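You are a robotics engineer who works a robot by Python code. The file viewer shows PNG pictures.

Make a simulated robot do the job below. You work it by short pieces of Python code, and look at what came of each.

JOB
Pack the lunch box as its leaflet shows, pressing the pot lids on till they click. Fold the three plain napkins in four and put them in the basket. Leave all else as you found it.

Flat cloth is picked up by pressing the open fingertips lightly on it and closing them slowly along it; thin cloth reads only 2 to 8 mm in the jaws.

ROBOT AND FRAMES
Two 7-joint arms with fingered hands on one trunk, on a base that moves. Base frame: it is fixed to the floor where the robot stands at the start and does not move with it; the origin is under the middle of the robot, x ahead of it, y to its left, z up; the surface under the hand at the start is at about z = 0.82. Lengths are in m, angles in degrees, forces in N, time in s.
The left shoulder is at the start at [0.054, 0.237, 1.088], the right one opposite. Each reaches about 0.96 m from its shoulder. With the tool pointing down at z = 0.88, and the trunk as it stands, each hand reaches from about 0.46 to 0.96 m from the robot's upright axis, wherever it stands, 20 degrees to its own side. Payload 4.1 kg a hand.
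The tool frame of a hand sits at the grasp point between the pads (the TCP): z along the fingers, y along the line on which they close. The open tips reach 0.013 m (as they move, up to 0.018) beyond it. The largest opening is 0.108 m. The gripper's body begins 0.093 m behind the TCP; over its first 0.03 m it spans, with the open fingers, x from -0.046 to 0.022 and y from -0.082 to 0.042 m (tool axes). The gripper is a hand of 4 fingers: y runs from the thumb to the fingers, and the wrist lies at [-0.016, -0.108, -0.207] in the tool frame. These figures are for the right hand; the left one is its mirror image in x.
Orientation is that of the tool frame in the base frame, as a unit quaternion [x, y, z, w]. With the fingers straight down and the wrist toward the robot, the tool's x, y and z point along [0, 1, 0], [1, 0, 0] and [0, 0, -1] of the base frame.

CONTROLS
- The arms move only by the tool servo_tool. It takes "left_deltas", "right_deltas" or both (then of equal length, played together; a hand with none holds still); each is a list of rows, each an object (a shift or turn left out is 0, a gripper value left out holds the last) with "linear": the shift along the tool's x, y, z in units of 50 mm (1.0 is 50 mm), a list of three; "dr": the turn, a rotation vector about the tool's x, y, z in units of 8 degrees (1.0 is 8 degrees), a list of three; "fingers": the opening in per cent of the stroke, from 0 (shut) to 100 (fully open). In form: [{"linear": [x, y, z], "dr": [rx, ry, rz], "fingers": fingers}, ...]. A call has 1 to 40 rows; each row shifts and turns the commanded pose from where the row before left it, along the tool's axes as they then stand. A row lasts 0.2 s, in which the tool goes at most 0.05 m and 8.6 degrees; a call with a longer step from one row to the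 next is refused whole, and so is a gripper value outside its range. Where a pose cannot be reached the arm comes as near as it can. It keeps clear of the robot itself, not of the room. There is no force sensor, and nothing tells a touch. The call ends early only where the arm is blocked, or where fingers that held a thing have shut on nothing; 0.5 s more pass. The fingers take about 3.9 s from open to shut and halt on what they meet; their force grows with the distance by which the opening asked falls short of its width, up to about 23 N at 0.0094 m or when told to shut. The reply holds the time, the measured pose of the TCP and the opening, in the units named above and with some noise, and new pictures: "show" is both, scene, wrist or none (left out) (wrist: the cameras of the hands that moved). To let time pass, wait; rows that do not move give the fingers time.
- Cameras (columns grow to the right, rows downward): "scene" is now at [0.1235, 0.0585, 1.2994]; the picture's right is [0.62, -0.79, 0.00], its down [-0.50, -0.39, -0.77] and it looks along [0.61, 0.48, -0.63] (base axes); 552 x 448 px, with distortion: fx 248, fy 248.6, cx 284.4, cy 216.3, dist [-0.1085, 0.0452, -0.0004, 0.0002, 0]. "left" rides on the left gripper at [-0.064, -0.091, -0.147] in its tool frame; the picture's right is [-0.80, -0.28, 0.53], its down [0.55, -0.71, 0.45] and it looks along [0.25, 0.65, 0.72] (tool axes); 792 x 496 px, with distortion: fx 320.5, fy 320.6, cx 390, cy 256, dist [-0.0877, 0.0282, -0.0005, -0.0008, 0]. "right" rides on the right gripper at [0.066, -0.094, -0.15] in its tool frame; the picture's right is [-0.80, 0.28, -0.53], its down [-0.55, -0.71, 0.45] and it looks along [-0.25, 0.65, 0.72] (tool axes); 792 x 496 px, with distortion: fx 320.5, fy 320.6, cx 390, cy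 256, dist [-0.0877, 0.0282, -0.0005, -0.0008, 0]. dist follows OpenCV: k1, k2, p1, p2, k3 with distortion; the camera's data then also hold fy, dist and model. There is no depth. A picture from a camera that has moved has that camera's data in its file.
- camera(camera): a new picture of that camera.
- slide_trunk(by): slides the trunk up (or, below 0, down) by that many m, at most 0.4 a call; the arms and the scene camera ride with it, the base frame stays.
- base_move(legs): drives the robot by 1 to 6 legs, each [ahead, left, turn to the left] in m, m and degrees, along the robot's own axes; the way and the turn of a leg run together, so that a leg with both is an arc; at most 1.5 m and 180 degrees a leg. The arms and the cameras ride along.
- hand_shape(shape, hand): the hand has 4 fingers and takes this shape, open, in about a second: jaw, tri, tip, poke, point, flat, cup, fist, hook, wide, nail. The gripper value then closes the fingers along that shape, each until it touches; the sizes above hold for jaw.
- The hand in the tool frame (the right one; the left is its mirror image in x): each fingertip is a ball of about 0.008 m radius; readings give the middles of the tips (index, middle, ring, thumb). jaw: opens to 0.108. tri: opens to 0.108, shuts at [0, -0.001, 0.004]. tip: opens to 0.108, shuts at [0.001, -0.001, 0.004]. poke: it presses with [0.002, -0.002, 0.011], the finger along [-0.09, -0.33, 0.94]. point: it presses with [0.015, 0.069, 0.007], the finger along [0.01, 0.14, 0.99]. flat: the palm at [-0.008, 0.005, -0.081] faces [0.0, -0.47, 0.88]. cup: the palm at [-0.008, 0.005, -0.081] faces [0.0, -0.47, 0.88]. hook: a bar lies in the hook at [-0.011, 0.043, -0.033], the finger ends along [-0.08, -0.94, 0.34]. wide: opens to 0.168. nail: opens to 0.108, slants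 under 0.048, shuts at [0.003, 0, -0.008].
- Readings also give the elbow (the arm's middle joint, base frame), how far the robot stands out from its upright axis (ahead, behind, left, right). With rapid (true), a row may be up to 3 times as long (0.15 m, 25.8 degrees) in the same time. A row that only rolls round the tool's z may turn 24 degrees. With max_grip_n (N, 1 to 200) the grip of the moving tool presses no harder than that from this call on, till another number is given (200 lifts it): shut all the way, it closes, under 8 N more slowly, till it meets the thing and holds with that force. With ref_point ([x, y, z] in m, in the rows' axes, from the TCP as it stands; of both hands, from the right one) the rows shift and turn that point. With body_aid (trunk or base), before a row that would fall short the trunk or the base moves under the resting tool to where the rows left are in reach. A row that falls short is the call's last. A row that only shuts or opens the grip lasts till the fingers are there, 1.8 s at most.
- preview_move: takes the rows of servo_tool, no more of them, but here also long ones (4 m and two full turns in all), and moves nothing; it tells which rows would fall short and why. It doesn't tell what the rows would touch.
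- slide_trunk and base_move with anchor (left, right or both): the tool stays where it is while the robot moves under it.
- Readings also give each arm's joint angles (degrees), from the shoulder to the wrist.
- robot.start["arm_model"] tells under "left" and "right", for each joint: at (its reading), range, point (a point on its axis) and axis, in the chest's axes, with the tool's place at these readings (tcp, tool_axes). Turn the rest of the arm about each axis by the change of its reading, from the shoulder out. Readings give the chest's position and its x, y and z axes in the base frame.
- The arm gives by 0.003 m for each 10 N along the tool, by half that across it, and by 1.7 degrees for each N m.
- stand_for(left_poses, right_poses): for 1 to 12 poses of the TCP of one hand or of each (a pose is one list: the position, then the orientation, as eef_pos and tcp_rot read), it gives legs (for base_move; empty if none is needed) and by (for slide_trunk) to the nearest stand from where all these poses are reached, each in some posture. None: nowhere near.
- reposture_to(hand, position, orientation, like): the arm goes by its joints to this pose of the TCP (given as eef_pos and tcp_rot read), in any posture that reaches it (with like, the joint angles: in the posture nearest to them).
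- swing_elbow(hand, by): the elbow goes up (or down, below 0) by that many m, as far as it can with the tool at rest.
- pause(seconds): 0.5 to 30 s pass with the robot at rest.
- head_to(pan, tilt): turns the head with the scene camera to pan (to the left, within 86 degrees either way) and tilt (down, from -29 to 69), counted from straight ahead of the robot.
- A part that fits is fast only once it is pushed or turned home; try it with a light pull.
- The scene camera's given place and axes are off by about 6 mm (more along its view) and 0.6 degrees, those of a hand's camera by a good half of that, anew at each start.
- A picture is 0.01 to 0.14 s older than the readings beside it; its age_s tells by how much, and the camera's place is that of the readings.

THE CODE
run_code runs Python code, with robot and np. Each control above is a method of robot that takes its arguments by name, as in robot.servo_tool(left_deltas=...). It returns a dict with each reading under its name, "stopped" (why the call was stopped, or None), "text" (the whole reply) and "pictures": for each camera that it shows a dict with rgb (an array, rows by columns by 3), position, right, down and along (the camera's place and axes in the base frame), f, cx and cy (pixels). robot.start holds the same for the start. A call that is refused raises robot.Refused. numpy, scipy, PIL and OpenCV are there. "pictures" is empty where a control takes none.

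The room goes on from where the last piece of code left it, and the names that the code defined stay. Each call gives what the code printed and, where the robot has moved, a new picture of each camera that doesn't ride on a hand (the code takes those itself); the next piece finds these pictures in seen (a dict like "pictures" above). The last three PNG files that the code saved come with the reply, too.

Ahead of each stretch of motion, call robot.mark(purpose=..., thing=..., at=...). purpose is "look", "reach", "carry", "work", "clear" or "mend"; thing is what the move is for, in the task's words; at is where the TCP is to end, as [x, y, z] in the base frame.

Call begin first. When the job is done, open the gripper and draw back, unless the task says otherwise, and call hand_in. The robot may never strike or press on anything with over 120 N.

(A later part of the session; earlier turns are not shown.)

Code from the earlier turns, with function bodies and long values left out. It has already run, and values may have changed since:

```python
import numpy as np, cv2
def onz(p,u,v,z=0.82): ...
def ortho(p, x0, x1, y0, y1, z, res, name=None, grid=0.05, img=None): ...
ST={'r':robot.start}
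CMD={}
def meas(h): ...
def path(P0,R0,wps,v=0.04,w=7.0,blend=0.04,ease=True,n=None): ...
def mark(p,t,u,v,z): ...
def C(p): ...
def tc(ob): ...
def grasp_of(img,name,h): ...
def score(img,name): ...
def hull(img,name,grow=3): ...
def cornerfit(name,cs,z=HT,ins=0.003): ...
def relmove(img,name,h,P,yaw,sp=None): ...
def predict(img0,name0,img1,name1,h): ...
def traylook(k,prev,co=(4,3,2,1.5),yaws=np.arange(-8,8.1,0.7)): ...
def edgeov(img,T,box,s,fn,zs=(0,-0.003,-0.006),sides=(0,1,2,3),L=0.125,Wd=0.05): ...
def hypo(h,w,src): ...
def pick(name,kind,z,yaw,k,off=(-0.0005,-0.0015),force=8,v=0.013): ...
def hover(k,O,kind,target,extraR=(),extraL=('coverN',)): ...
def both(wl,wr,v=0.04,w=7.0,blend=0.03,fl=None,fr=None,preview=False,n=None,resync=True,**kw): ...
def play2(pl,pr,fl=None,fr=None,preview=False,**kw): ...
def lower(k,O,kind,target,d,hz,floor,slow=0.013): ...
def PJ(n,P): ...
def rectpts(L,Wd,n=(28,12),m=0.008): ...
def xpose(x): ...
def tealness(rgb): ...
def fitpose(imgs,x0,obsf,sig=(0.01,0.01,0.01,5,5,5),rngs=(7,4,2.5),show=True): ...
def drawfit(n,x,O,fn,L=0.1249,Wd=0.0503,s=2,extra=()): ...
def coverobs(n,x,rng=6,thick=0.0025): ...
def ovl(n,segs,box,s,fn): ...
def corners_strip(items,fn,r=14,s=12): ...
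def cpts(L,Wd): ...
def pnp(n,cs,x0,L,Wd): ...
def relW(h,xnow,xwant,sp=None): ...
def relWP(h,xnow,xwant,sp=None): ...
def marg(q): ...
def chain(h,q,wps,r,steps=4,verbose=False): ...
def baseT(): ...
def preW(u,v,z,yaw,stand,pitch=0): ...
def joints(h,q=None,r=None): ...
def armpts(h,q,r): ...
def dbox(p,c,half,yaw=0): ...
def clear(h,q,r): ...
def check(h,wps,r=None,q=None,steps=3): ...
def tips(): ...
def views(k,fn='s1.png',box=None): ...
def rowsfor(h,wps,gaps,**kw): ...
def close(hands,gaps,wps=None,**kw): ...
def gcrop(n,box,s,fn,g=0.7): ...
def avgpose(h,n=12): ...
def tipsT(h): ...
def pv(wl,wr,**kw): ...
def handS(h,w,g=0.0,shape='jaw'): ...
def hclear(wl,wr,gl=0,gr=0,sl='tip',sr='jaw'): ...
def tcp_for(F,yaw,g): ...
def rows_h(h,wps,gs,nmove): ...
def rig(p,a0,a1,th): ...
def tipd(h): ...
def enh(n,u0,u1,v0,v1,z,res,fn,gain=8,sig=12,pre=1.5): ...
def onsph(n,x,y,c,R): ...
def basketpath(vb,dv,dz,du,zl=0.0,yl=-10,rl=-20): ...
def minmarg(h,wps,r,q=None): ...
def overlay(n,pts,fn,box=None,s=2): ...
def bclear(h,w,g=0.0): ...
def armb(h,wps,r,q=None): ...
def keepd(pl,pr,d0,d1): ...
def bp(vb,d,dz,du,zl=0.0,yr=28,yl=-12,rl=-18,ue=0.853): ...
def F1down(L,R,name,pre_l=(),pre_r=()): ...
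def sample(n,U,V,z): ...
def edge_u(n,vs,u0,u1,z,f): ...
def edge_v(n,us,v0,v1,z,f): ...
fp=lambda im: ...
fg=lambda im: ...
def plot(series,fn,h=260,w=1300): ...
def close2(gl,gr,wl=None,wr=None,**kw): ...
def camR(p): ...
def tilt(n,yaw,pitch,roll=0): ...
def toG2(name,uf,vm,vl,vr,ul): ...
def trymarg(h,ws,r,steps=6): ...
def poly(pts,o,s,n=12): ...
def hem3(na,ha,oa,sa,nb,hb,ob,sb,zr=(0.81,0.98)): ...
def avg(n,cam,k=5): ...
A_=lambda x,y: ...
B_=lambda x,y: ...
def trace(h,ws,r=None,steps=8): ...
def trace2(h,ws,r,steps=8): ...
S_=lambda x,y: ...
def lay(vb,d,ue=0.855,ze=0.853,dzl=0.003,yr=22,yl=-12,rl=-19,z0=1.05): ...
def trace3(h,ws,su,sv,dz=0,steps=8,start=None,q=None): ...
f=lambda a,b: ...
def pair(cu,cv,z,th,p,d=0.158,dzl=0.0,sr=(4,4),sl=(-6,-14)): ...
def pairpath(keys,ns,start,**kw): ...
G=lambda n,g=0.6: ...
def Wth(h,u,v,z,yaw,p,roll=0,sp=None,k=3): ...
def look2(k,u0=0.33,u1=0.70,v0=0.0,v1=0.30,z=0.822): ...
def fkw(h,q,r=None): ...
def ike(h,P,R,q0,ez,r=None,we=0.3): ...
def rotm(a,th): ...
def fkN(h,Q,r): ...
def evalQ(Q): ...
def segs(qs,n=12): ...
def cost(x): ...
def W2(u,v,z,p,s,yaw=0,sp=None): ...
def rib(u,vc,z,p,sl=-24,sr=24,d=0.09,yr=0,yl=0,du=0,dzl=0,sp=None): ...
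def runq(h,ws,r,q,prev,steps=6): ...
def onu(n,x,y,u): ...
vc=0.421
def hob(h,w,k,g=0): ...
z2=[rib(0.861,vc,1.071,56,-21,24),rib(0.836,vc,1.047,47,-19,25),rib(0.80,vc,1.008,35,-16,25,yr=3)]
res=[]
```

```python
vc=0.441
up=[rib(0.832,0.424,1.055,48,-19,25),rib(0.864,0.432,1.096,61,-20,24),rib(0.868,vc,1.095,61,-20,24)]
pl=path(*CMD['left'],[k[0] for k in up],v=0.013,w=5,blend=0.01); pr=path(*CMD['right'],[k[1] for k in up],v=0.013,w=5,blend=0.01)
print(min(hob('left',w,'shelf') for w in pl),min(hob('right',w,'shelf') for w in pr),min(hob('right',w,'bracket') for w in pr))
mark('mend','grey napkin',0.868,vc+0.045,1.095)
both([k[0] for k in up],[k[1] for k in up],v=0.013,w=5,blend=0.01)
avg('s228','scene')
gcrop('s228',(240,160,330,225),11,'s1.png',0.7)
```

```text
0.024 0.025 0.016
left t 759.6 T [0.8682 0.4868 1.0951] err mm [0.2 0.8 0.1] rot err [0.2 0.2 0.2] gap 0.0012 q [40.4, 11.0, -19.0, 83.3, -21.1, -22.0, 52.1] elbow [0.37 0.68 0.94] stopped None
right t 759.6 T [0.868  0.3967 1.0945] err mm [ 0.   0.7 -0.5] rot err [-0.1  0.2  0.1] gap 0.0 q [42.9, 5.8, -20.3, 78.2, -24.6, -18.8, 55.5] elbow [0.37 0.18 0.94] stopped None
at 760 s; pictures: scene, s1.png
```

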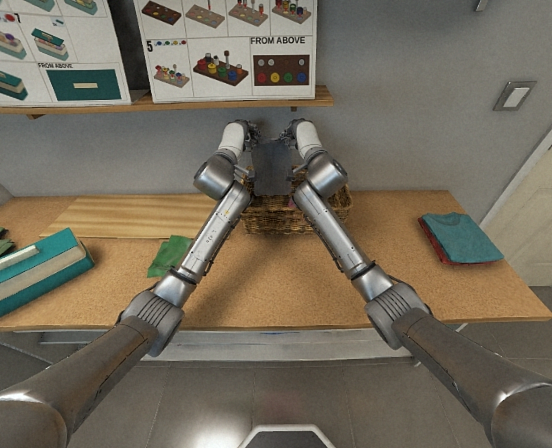

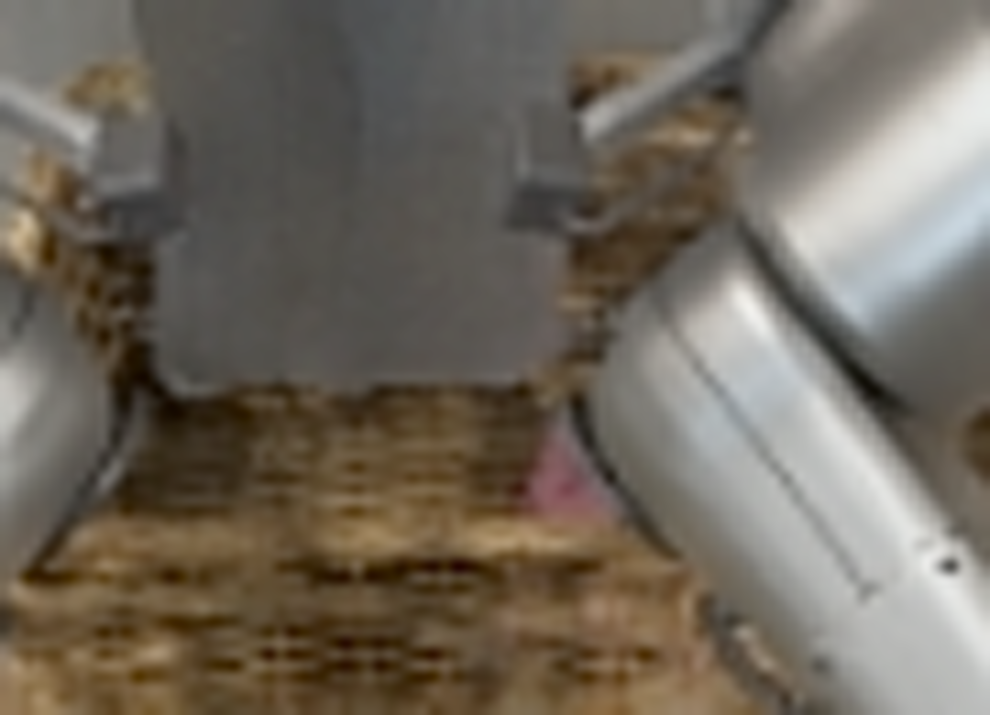

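```python
print([onu('s228',240+x/11,160+y/11,0.885) for x,y in [(175,398),(350,398),(530,385)]])
z2=[rib(0.865,vc,1.068,56,-18,24),rib(0.838,vc,1.043,47,-14,25),rib(0.79,vc,0.993,33,-9,26,yl=-4),rib(0.757,0.439,0.955,20,-4,26,yl=-7,yr=0)]
for k in z2: print(bclear('left',k[0]),bclear('right',k[1]),hclear(k[0],k[1],0,0,'jaw','jaw'))
for i,h in enumerate(('left','right')):
    o,q=runq(h,[k[i] for k in z2],ST['r'],np.array(ST['r'][h+'_joint angles']),meas(h)); print(o[-1])
assert min(hclear(k[0],k[1],0,0,'jaw','jaw')[0] for k in z2)>0.012 and min(bclear('left',k[0])[0] for k in z2)>0.008
mark('work','grey napkin',0.757,0.484,0.955)
both([k[0] for k in z2],[k[1] for k in z2],v=0.010,w=4,blend=0.02)
views(229,'s1.png'); avg('s229','scene')
gcrop('s229',(220,130,350,240),8,'s2.png',0.7)
```

```text
[array([0.885, 0.505, 0.85 ]), array([0.885, 0.446, 0.849]), array([0.885, 0.385, 0.854])]
(0.094, 4, 0.047) (0.085, 4, 0.048) (0.029, 0, 0)
(0.087, 24, 0.066) (0.095, 9, 0.068) (0.02, 0, 0)
(0.041, 24, 0.111) (0.053, 9, 0.116) (0.021, 0, 0)
(0.017, 11, 0.144) (0.016, 11, 0.151) (0.014, 0, 0)
(40, 0.0, [39, 17, -32, 102, 5, -74, 42], [0.36, 0.71, 0.94], 'tb', 0.067, 'bk', 0.108, 'sh', 0.166)
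(38, 0.0, [38, 16, -33, 100, 10, -61, 56], [0.35, 0.11, 0.93], 'tb', 0.065, 'bk', 0.088, 'sh', 0.174)
left t 764.8 T [0.7561 0.4835 0.9549] err mm [-0.9 -0.5 -0.1] rot err [-0.3 -0.4 -0.1] gap 0.0013 q [38.9, 18.4, -33.0, 102.2, 4.7, -73.8, 43.7] elbow [0.36 0.72 0.94] stopped None
right t 764.8 T [0.7569 0.3941 0.9559] err mm [-0.1  0.1  0.9] rot err [ 0.3  0.1 -0.2] gap 0.0 q [38.1, 17.8, -34.3, 100.3, 10.3, -61.2, 58.7] elbow [0.35 0.1  0.94] stopped None
at 765 s; pictures: scene, s1.png, s2.png
```

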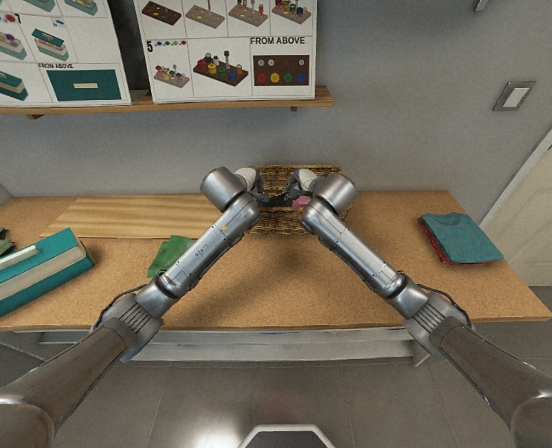

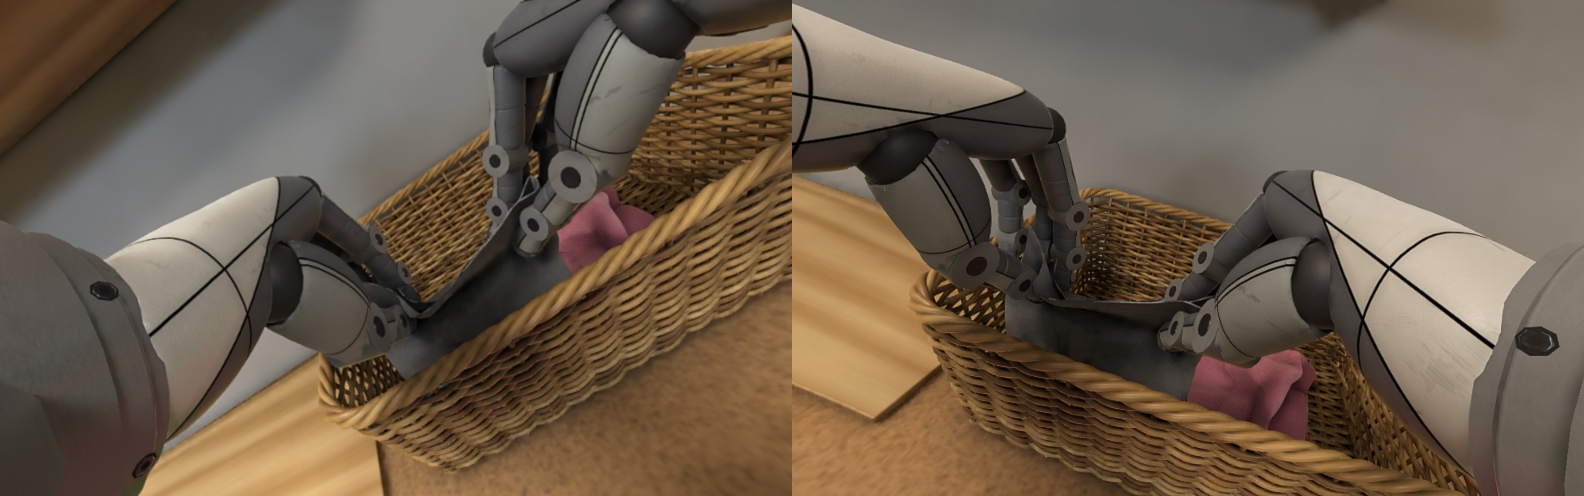

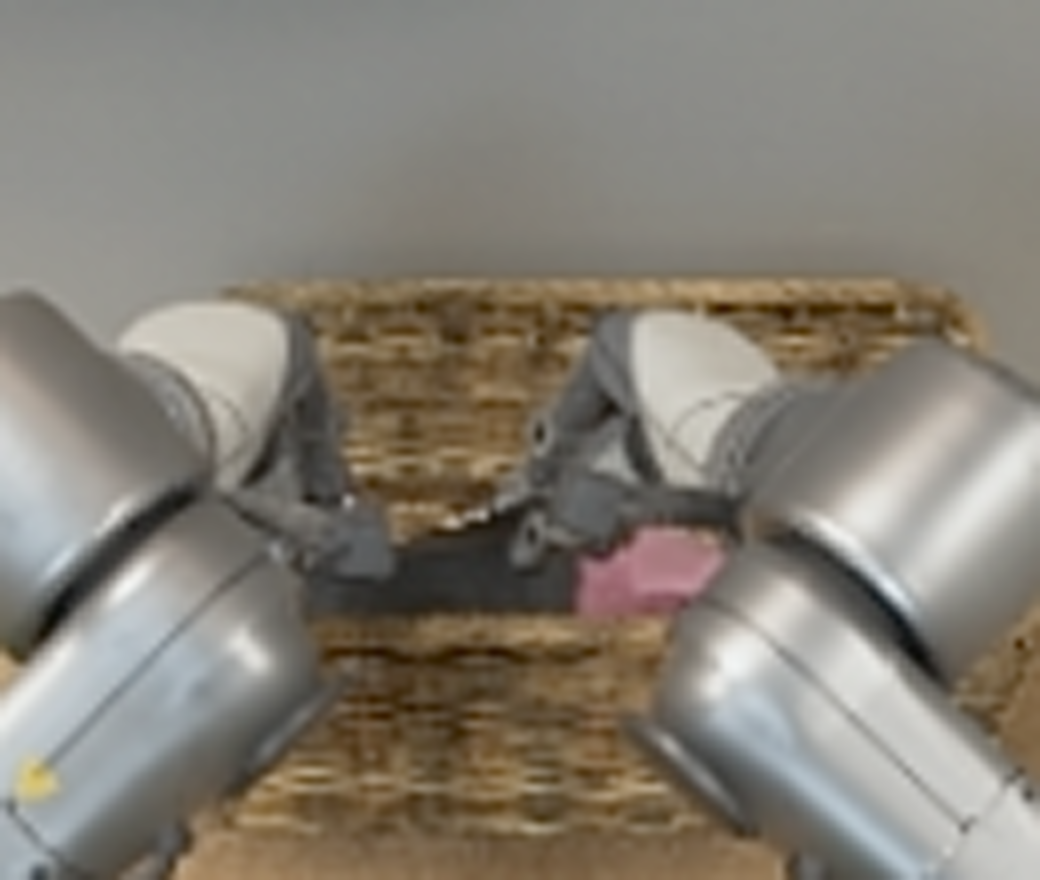

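```python
def pr2(u,z,pl_,pr_,sl,sr,vl=0.482,yl=-10,yr=0,d=0.09,du=0,dzr=0): return W2(u+du,vl,z,pl_,sl,yl),W2(u,vl-d,z+dzr,pr_,sr,yr)
z3=[pr2(0.79,0.927,13,6,-1,27,0.483,-8),pr2(0.822,0.895,4,-6,1,27),pr2(0.836,0.874,-2,-13,1,27)]
for k in z3: print(bclear('left',k[0]),bclear('right',k[1]),hclear(k[0],k[1],0,0,'jaw','jaw'))
for i,h in enumerate(('left','right')):
    o,q=runq(h,[k[i] for k in z3],ST['r'],np.array(ST['r'][h+'_joint angles']),meas(h)); print(o)
pl=path(*CMD['left'],[k[0] for k in z3],n=12); pr=path(*CMD['right'],[k[1] for k in z3],n=12)
print(min(hclear(a,b,0,0,'jaw','jaw')[0] for a,b in zip(pl,pr)),min(bclear('left',a)[0] for a in pl))
```

```text
(0.015, 23, 0.133) (0.026, 9, 0.121) (0.019, 0, 0)
(0.011, 23, 0.089) (0.052, 9, 0.08) (0.026, 0, 0)
(0.009, 24, 0.074) (0.035, 14, 0.074) (0.027, 0, 0)
[(40, 0.0, [45, 17, -34, 90, 11, -74, 41], [0.39, 0.71, 0.97], 'tb', 0.075, 'bk', 0.08, 'sh', 0.123), (38, 0.0, [52, 15, -35, 75, 19, -72, 35], [0.42, 0.68, 1.0], 'tb', 0.094, 'bk', 0.066, 'sh', 0.079), (36, 0.0, [56, 13, -35, 63, 25, -72, 31], [0.44, 0.66, 1.02], 'tb', 0.125, 'bk', 0.056, 'sh', 0.068)]
[(40, 0.0, [46, 17, -33, 87, 26, -65, 56], [0.39, 0.12, 0.97], 'tb', 0.073, 'bk', 0.065, 'sh', 0.112), (38, 0.0, [54, 15, -32, 68, 38, -66, 50], [0.43, 0.14, 1.01], 'tb', 0.1, 'bk', 0.064, 'sh', 0.079), (35, 0.0, [60, 12, -32, 54, 45, -66, 45], [0.45, 0.17, 1.04], 'tb', 0.139, 'bk', 0.072, 'sh', 0.077)]
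0.013 0.009
at 765 s; pictures: none, as the robot has not moved
```

```python
mark('work','grey napkin',0.836,0.482,0.874)
both([k[0] for k in z3],[k[1] for k in z3],v=0.011,w=4,blend=0.02)
views(230,'s1.png'); avg('a230','left',3); avg('b230','right',3)
gcrop('a230',(300,120,650,440),3,'s2.png',0.65); gcrop('b230',(150,170,500,470),3,'s3.png',0.65)
```

```text
left t 767.8 T [0.8362 0.4824 0.8747] err mm [0.2 0.4 0.7] rot err [ 0.2  0.2 -0.3] gap 0.0011 q [56.3, 13.3, -34.9, 64.1, 24.1, -72.5, 31.1] elbow [0.43 0.66 1.02] stopped None
right t 767.8 T [0.837  0.3915 0.8729] err mm [ 1.  -0.5 -1.1] rot err [ 0.  -0.  -0.1] gap 0.0 q [59.7, 12.5, -31.7, 55.3, 45.1, -66.1, 45.3] elbow [0.44 0.17 1.04] stopped None
at 768 s; pictures: scene, s1.png, s2.png, s3.png
```

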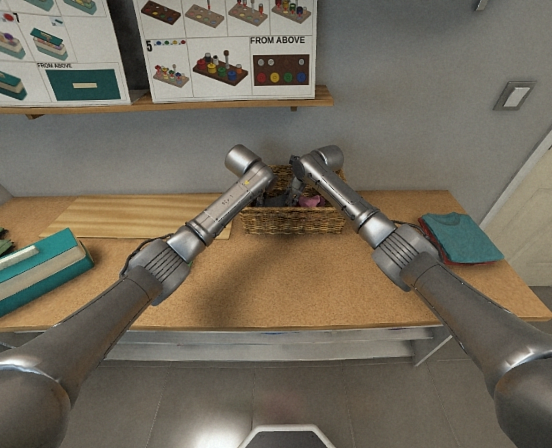

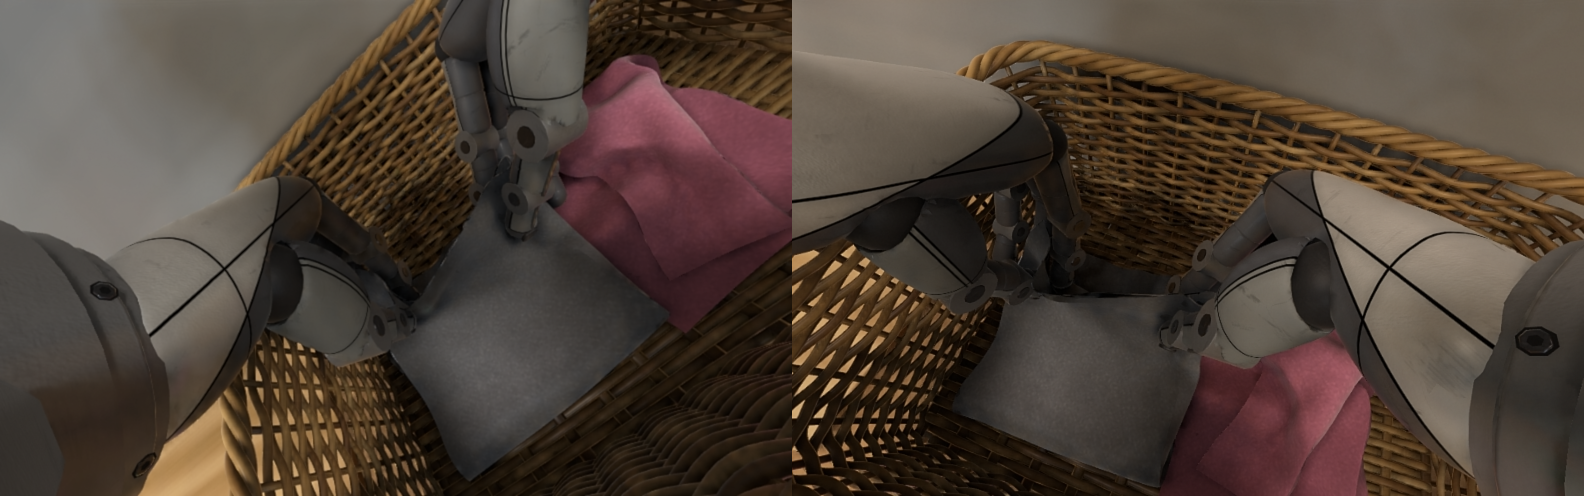

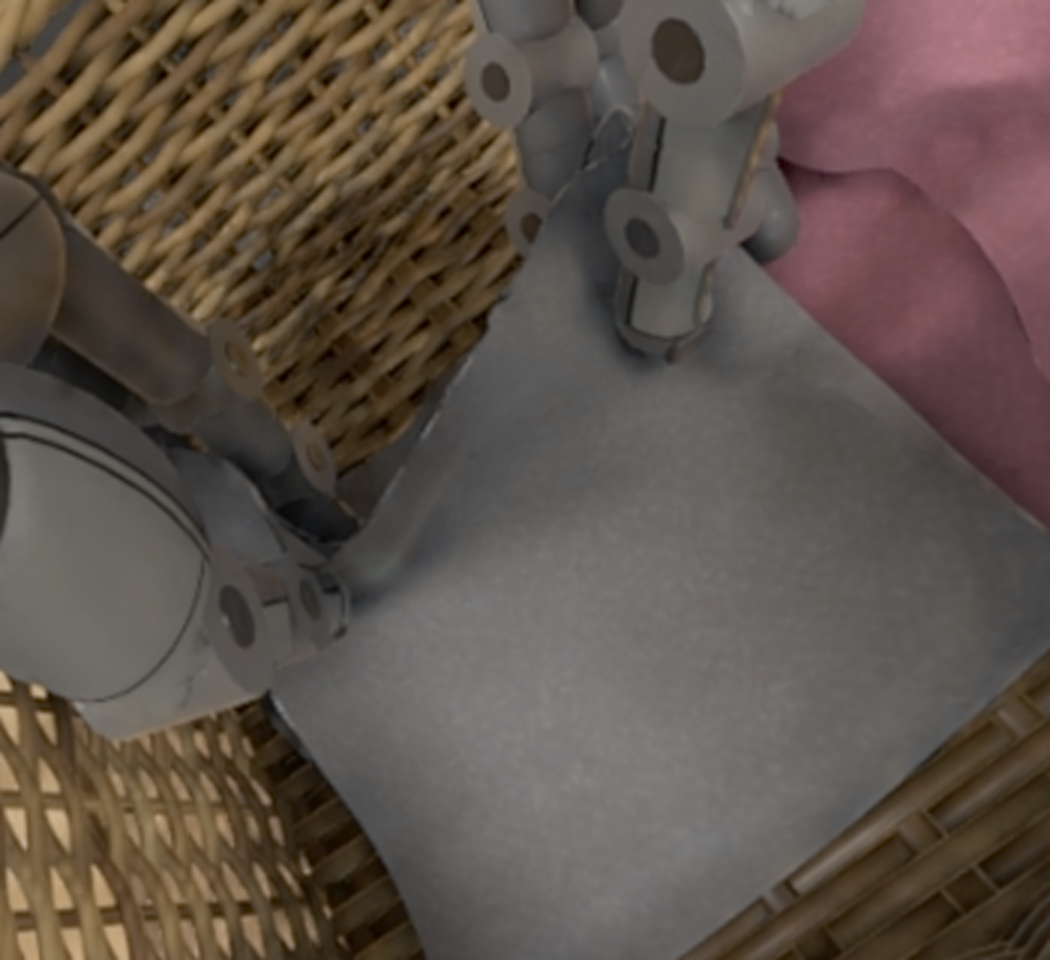

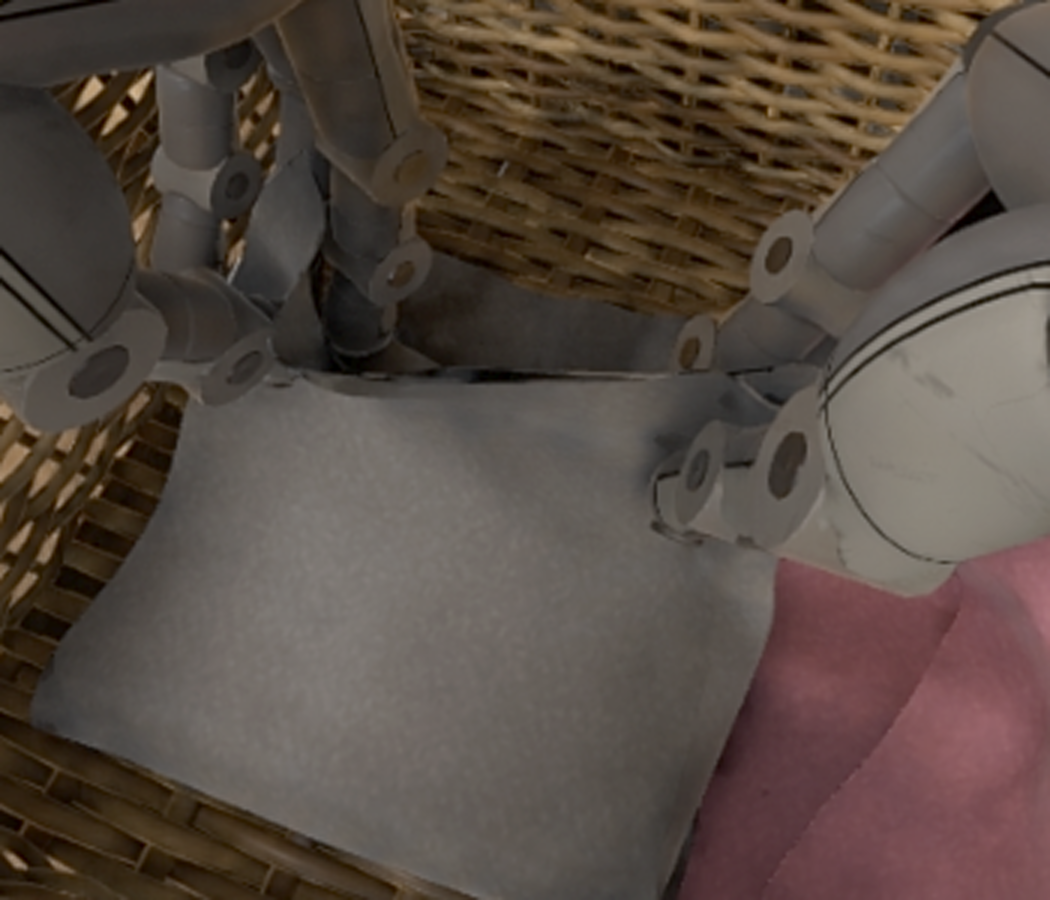

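```python
print([np.round(onz(C('b230'),150+x/3,170+y/3,0.833),3) for x,y in [(430,250),(550,295),(680,318)]])
print([np.round(onz(C('a230'),300+x/3,120+y/3,0.833),3) for x,y in [(345,478),(450,375)]])
tc([('a230',470,481),('b230',161,412)]); tc([('a230',670,315),('b230',369,488)])
tc([('a230',300+490/3,120+320/3),('b230',150+620/3,170+375/3)])
ortho(C('a230'),0.70,0.95,0.22,0.54,0.84,0.0004,'s1.png',0.02,img=G('a230')); ortho(C('b230'),0.70,0.95,0.22,0.54,0.84,0.0004,'s2.png',0.02,img=G('b230'))
```

```text
[array([0.875, 0.479, 0.833]), array([0.873, 0.445, 0.833]), array([0.877, 0.413, 0.833])]
[array([0.874, 0.466, 0.833]), array([0.876, 0.429, 0.833])]
[0.7493 0.5043 0.8395] [array([-0.7, -0.1]), array([0.3, 0.6])]
[0.7531 0.3763 0.845 ] [array([0.5, 0. ]), array([-0.1, -0.3])]
[0.8432 0.4151 0.8806] [array([ 4.1, -0.3]), array([-2.3, -3.3])]
at 768 s; pictures: s1.png, s2.png
```

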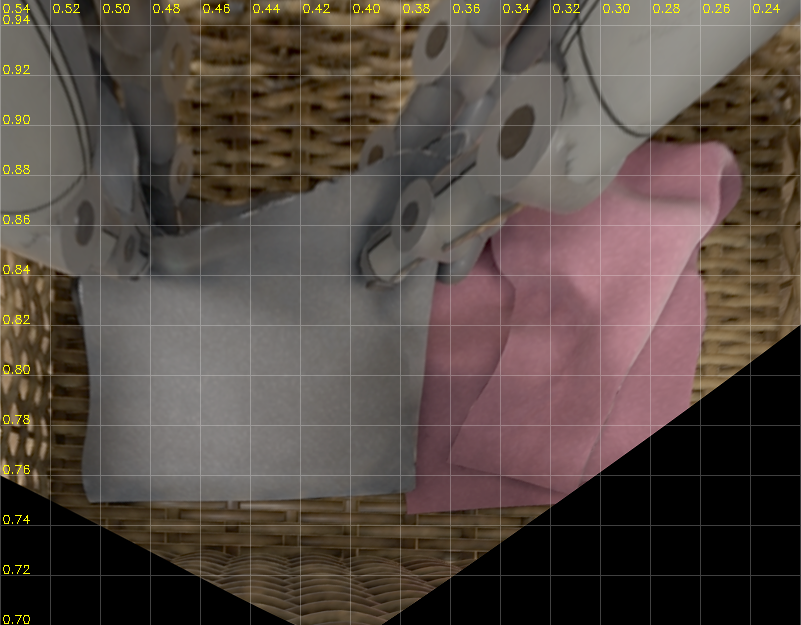

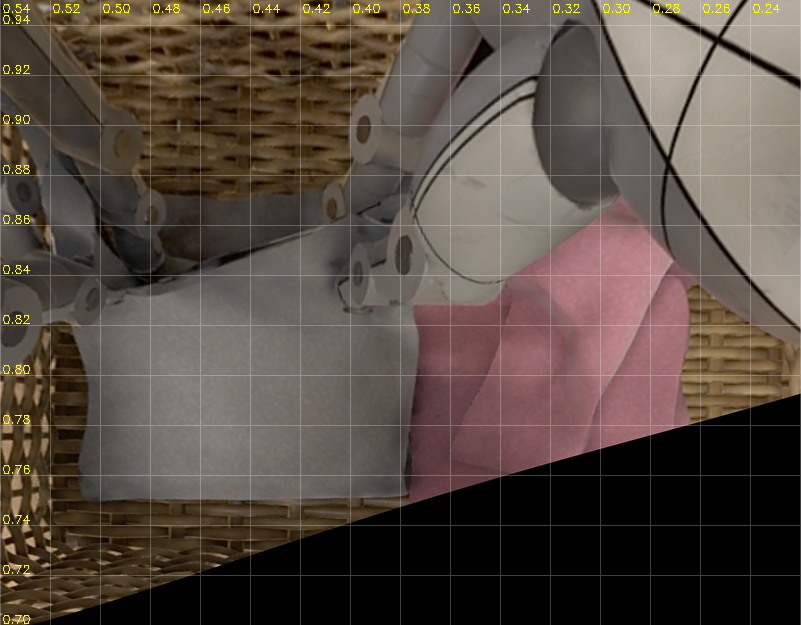

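```python
k1=pr2(0.843,0.857,0,-9,1,26,dzr=0.007)
k2=pr2(0.855,0.860,2,-7,1,26,dzr=0.007)
for k,g in ((k1,0),(k2,0.026)): print(bclear('left',k[0],g),bclear('right',k[1],g),hclear(k[0],k[1],g,g,'jaw','jaw'))
mark('work','grey napkin',0.843,0.482,0.857)
both([k1[0]],[k1[1]],v=0.007)
mark('clear','grey napkin',0.855,0.482,0.86)
close2([0.013,0.018,0.023,0.026,0.026],[0.013,0.018,0.023,0.026,0.026],[k2[0]],[k2[1]])
views(231,'s1.png')
gcrop('a231',(300,120,680,490),2.7,'s2.png',0.65); gcrop('b231',(130,170,500,496),3,'s3.png',0.65)
```

```text
(0.006, 23, 0.092) (0.029, 14, 0.089) (0.024, 0, 0)
(0.008, 24, 0.091) (0.009, 22, 0.087) (0.024, 0, 0)
left t 769.2 T [0.8438 0.4821 0.856 ] err mm [ 0.8  0.1 -1. ] rot err [0.1 0.1 0.1] gap 0.0011 q [55.2, 12.6, -35.5, 61.7, 22.3, -67.8, 31.6] elbow [0.43 0.66 1.01] stopped None
right t 769.2 T [0.8426 0.3922 0.8637] err mm [-0.4  0.2 -0.3] rot err [-0. -0.  0.] gap 0.0 q [58.2, 12.3, -32.8, 56.2, 41.8, -62.5, 45.4] elbow [0.44 0.17 1.03] stopped None
left t 771.3 T [0.8547 0.4821 0.8595] err mm [-0.3  0.1 -0.5] rot err [-0.2  0.1  0. ] gap 0.0262 q [55.7, 12.5, -35.4, 60.3, 21.5, -65.0, 31.8] elbow [0.43 0.66 1.02] stopped None
right t 771.3 T [0.8538 0.3915 0.8676] err mm [-1.2 -0.5  0.6] rot err [-0.2  0.1  0.1] gap 0.0275 q [59.2, 11.9, -32.9, 54.1, 41.5, -60.2, 44.3] elbow [0.44 0.17 1.04] stopped None
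at 771 s; pictures: scene, s1.png, s2.png, s3.png
```

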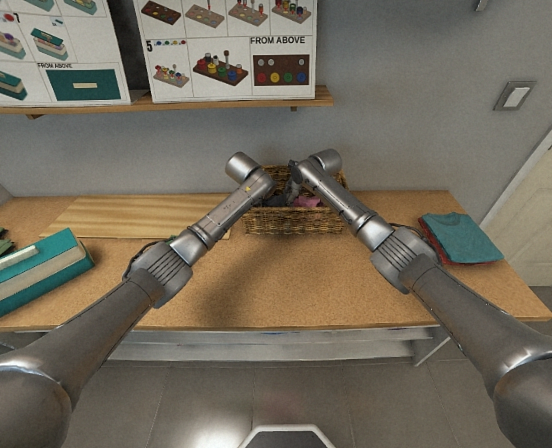

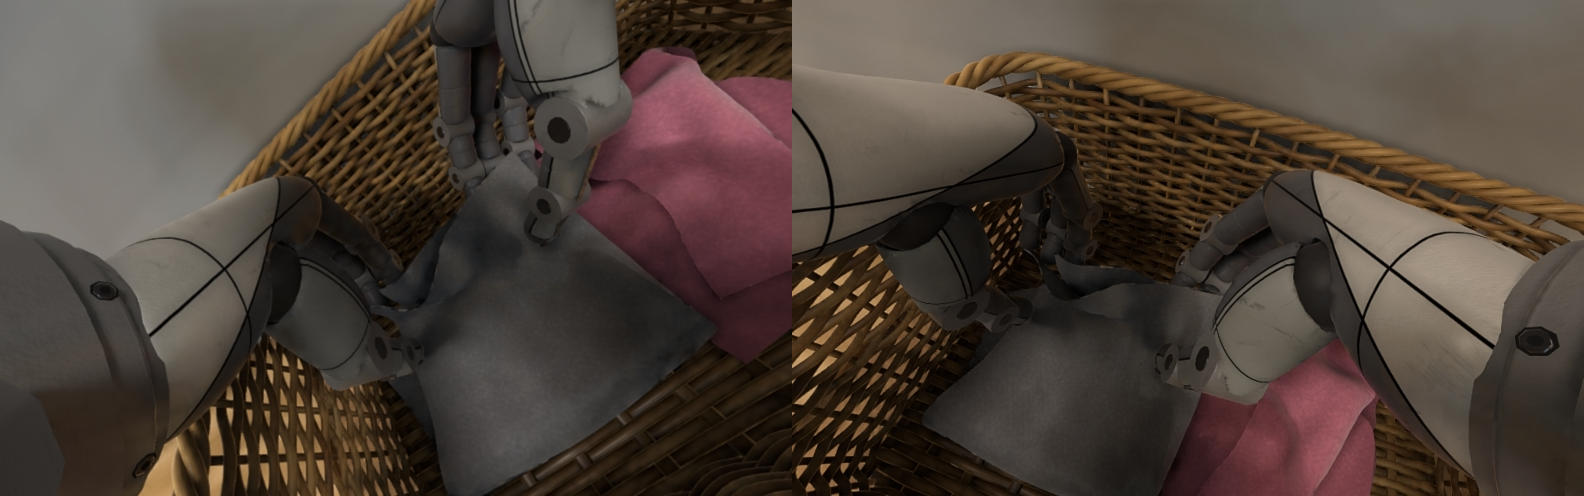

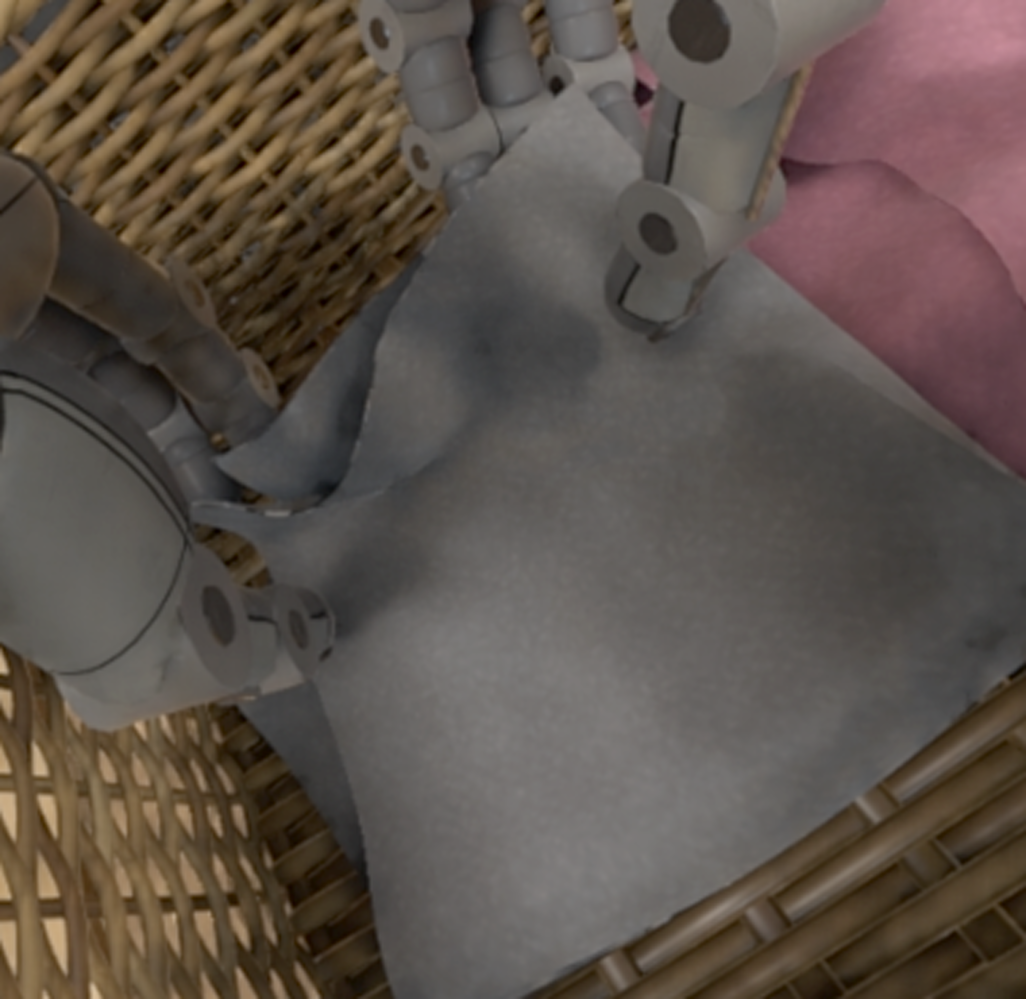

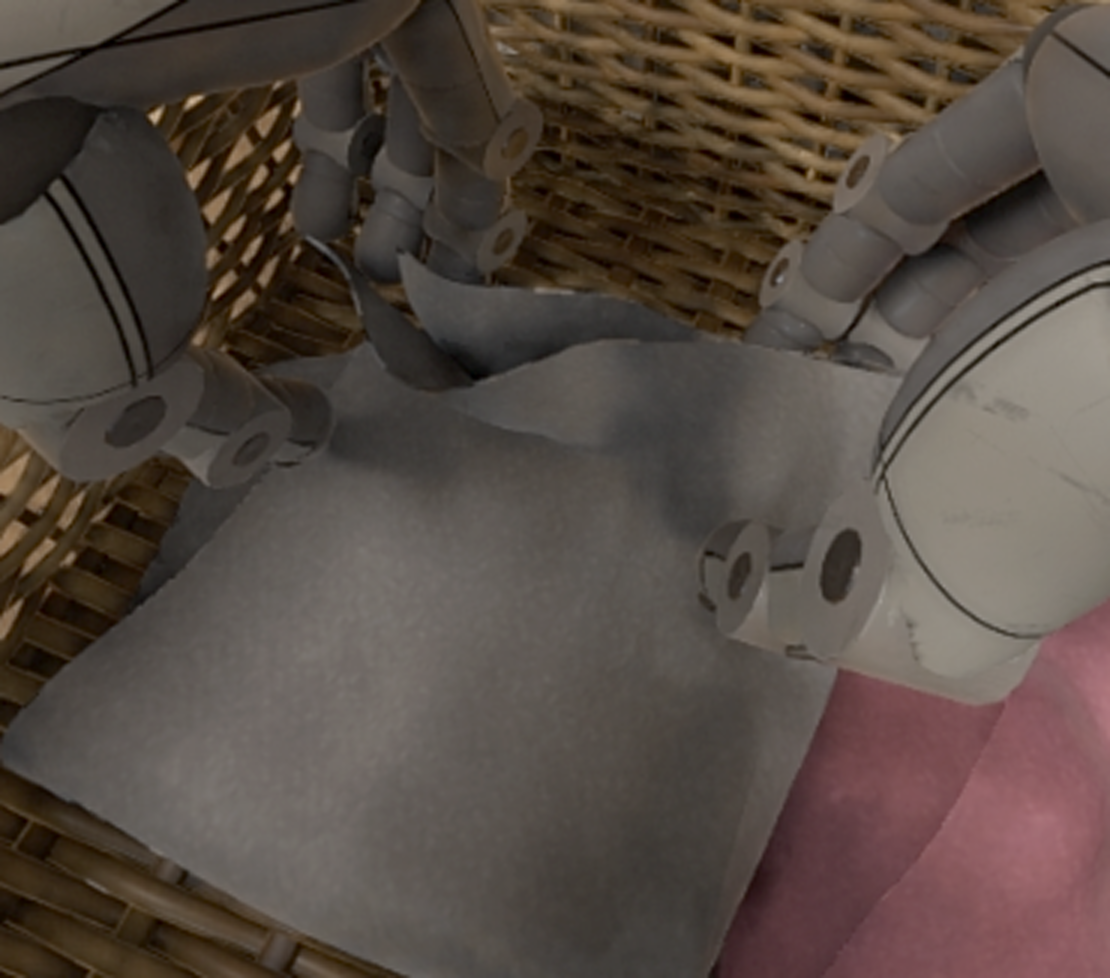

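```python
ks=[pr2(0.870,0.872,14,5,0,26,dzr=0.007),pr2(0.866,0.915,16,8,-3,26,vl=0.480,dzr=0.004),pr2(0.835,0.965,8,0,-8,26,vl=0.476,d=0.1)]
pl=path(*CMD['left'],[k[0] for k in ks],n=14,blend=0.01); pr=path(*CMD['right'],[k[1] for k in ks],n=14,blend=0.01)
c=(min(hclear(a,b,0.026,0.026,'jaw','jaw')[0] for a,b in zip(pl,pr)),min(bclear('left',a,0.026)[0] for a in pl),min(bclear('right',a,0.026)[0] for a in pr),min(bclear('left',a,0.026)[2] for a in pl)); print(c)
for i,h in enumerate(('left','right')):
    o,q=runq(h,[k[i] for k in ks],ST['r'],np.array(ST['r'][h+'_joint angles']),meas(h)); print([x[4:] for x in o])
```

```text
(0.025, 0.005, 0.002, 0.052)
[('tb', 0.106, 'bk', 0.026, 'sh', 0.108), ('tb', 0.108, 'bk', 0.061, 'sh', 0.082), ('tb', 0.121, 'bk', 0.122, 'sh', 0.043)]
[('tb', 0.127, 'bk', 0.044, 'sh', 0.104), ('tb', 0.129, 'bk', 0.073, 'sh', 0.077), ('tb', 0.137, 'bk', 0.122, 'sh', 0.034)]
at 771 s; pictures: none, as the robot has not moved
```

```python
ks=[pr2(0.866,0.872,14,8,0,26,dzr=0.007,du=0.003,vl=0.481),pr2(0.860,0.915,16,9,-3,26,vl=0.478,dzr=0.004,du=0.004),pr2(0.825,0.96,8,0,-8,26,vl=0.474,d=0.1)]
pl=path(*CMD['left'],[k[0] for k in ks],n=14,blend=0.01); pr=path(*CMD['right'],[k[1] for k in ks],n=14,blend=0.01)
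c=(min(hclear(a,b,0.026,0.026,'jaw','jaw')[0] for a,b in zip(pl,pr)),min(bclear('left',a,0.026)[0] for a in pl),min(bclear('right',a,0.026)[0] for a in pr)); print(c); assert min(c)>0.004
mark('clear','grey napkin',0.825,0.474,0.96)
play2(pl,pr)
views(232,'s1.png'); avg('a232','left',3); avg('b232','right',3)
ortho(C('a232'),0.70,0.95,0.22,0.54,0.84,0.0004,'s2.png',0.02,img=G('a232')); ortho(C('b232'),0.70,0.95,0.22,0.54,0.84,0.0004,'s3.png',0.02,img=G('b232'))
```

```text
(0.019, 0.006, 0.006)
left t 774.7 T [0.824 0.474 0.96 ] err mm [-1. -0.  0.] rot err [-0.   0.1  0. ] gap 0.0263 q [52.6, 17.9, -30.0, 82.0, 25.2, -73.4, 36.4] elbow [0.42 0.7  1.01] stopped None
right t 774.7 T [0.8228 0.3739 0.9613] err mm [-2.2 -0.1  1.3] rot err [-0.3  0.1  0.4] gap 0.0276 q [54.6, 18.9, -30.7, 79.0, 36.4, -70.3, 51.9] elbow [0.43 0.12 1.02] stopped None
at 775 s; pictures: scene, s1.png, s2.png, s3.png
```

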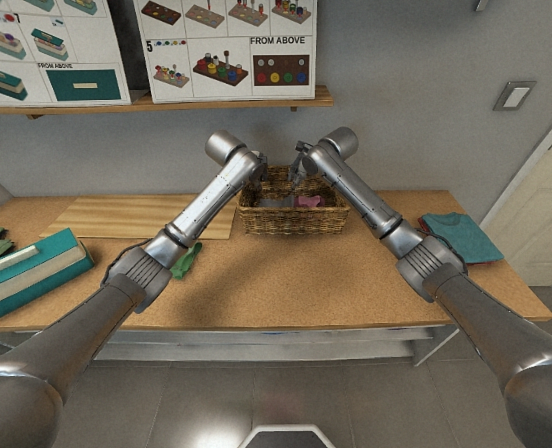

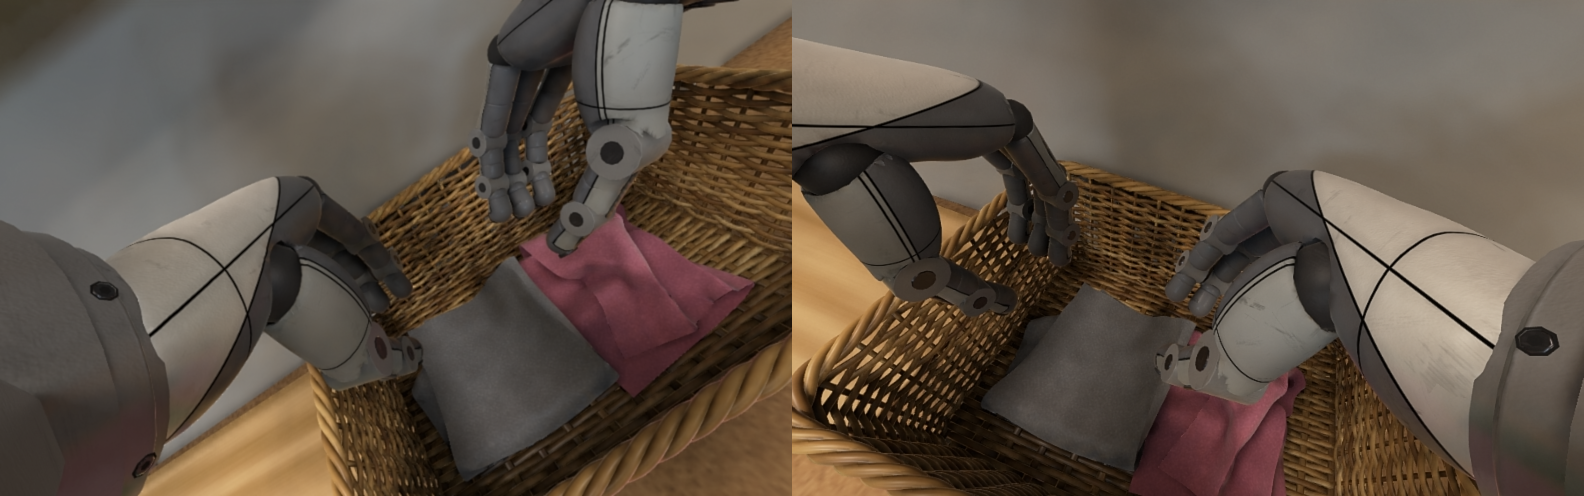

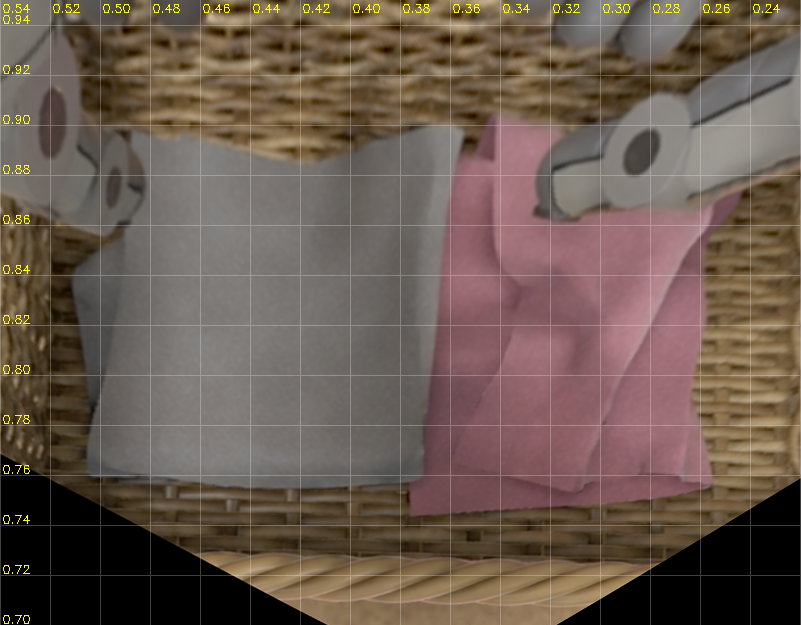

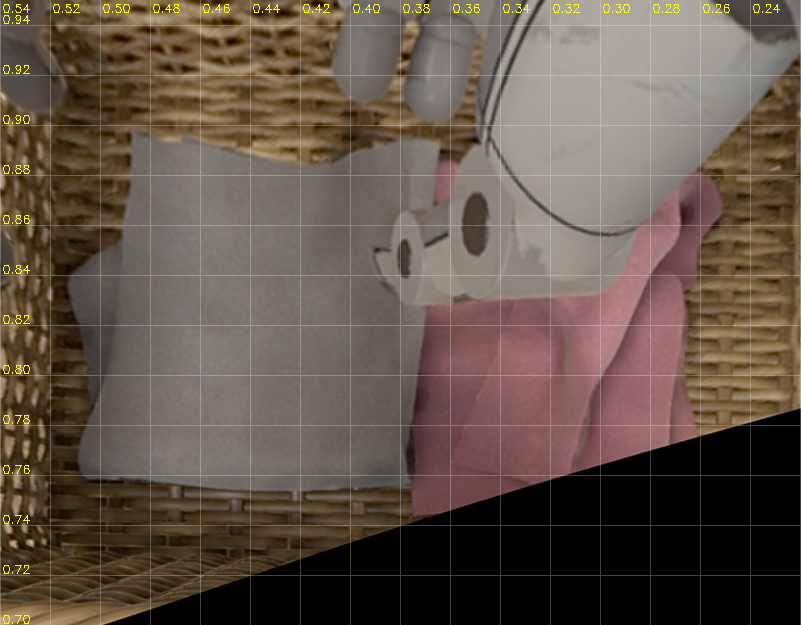

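```python
avg('b232','right',6); avg('a232','left',6)
gcrop('b232',(170,260,420,490),4.5,'s1.png',0.55); gcrop('a232',(380,230,640,490),4,'s2.png',0.55); gcrop('b231',(150,230,330,400),6,'s3.png',0.5)
```

```text
at 775 s; pictures: s1.png, s2.png, s3.png
```

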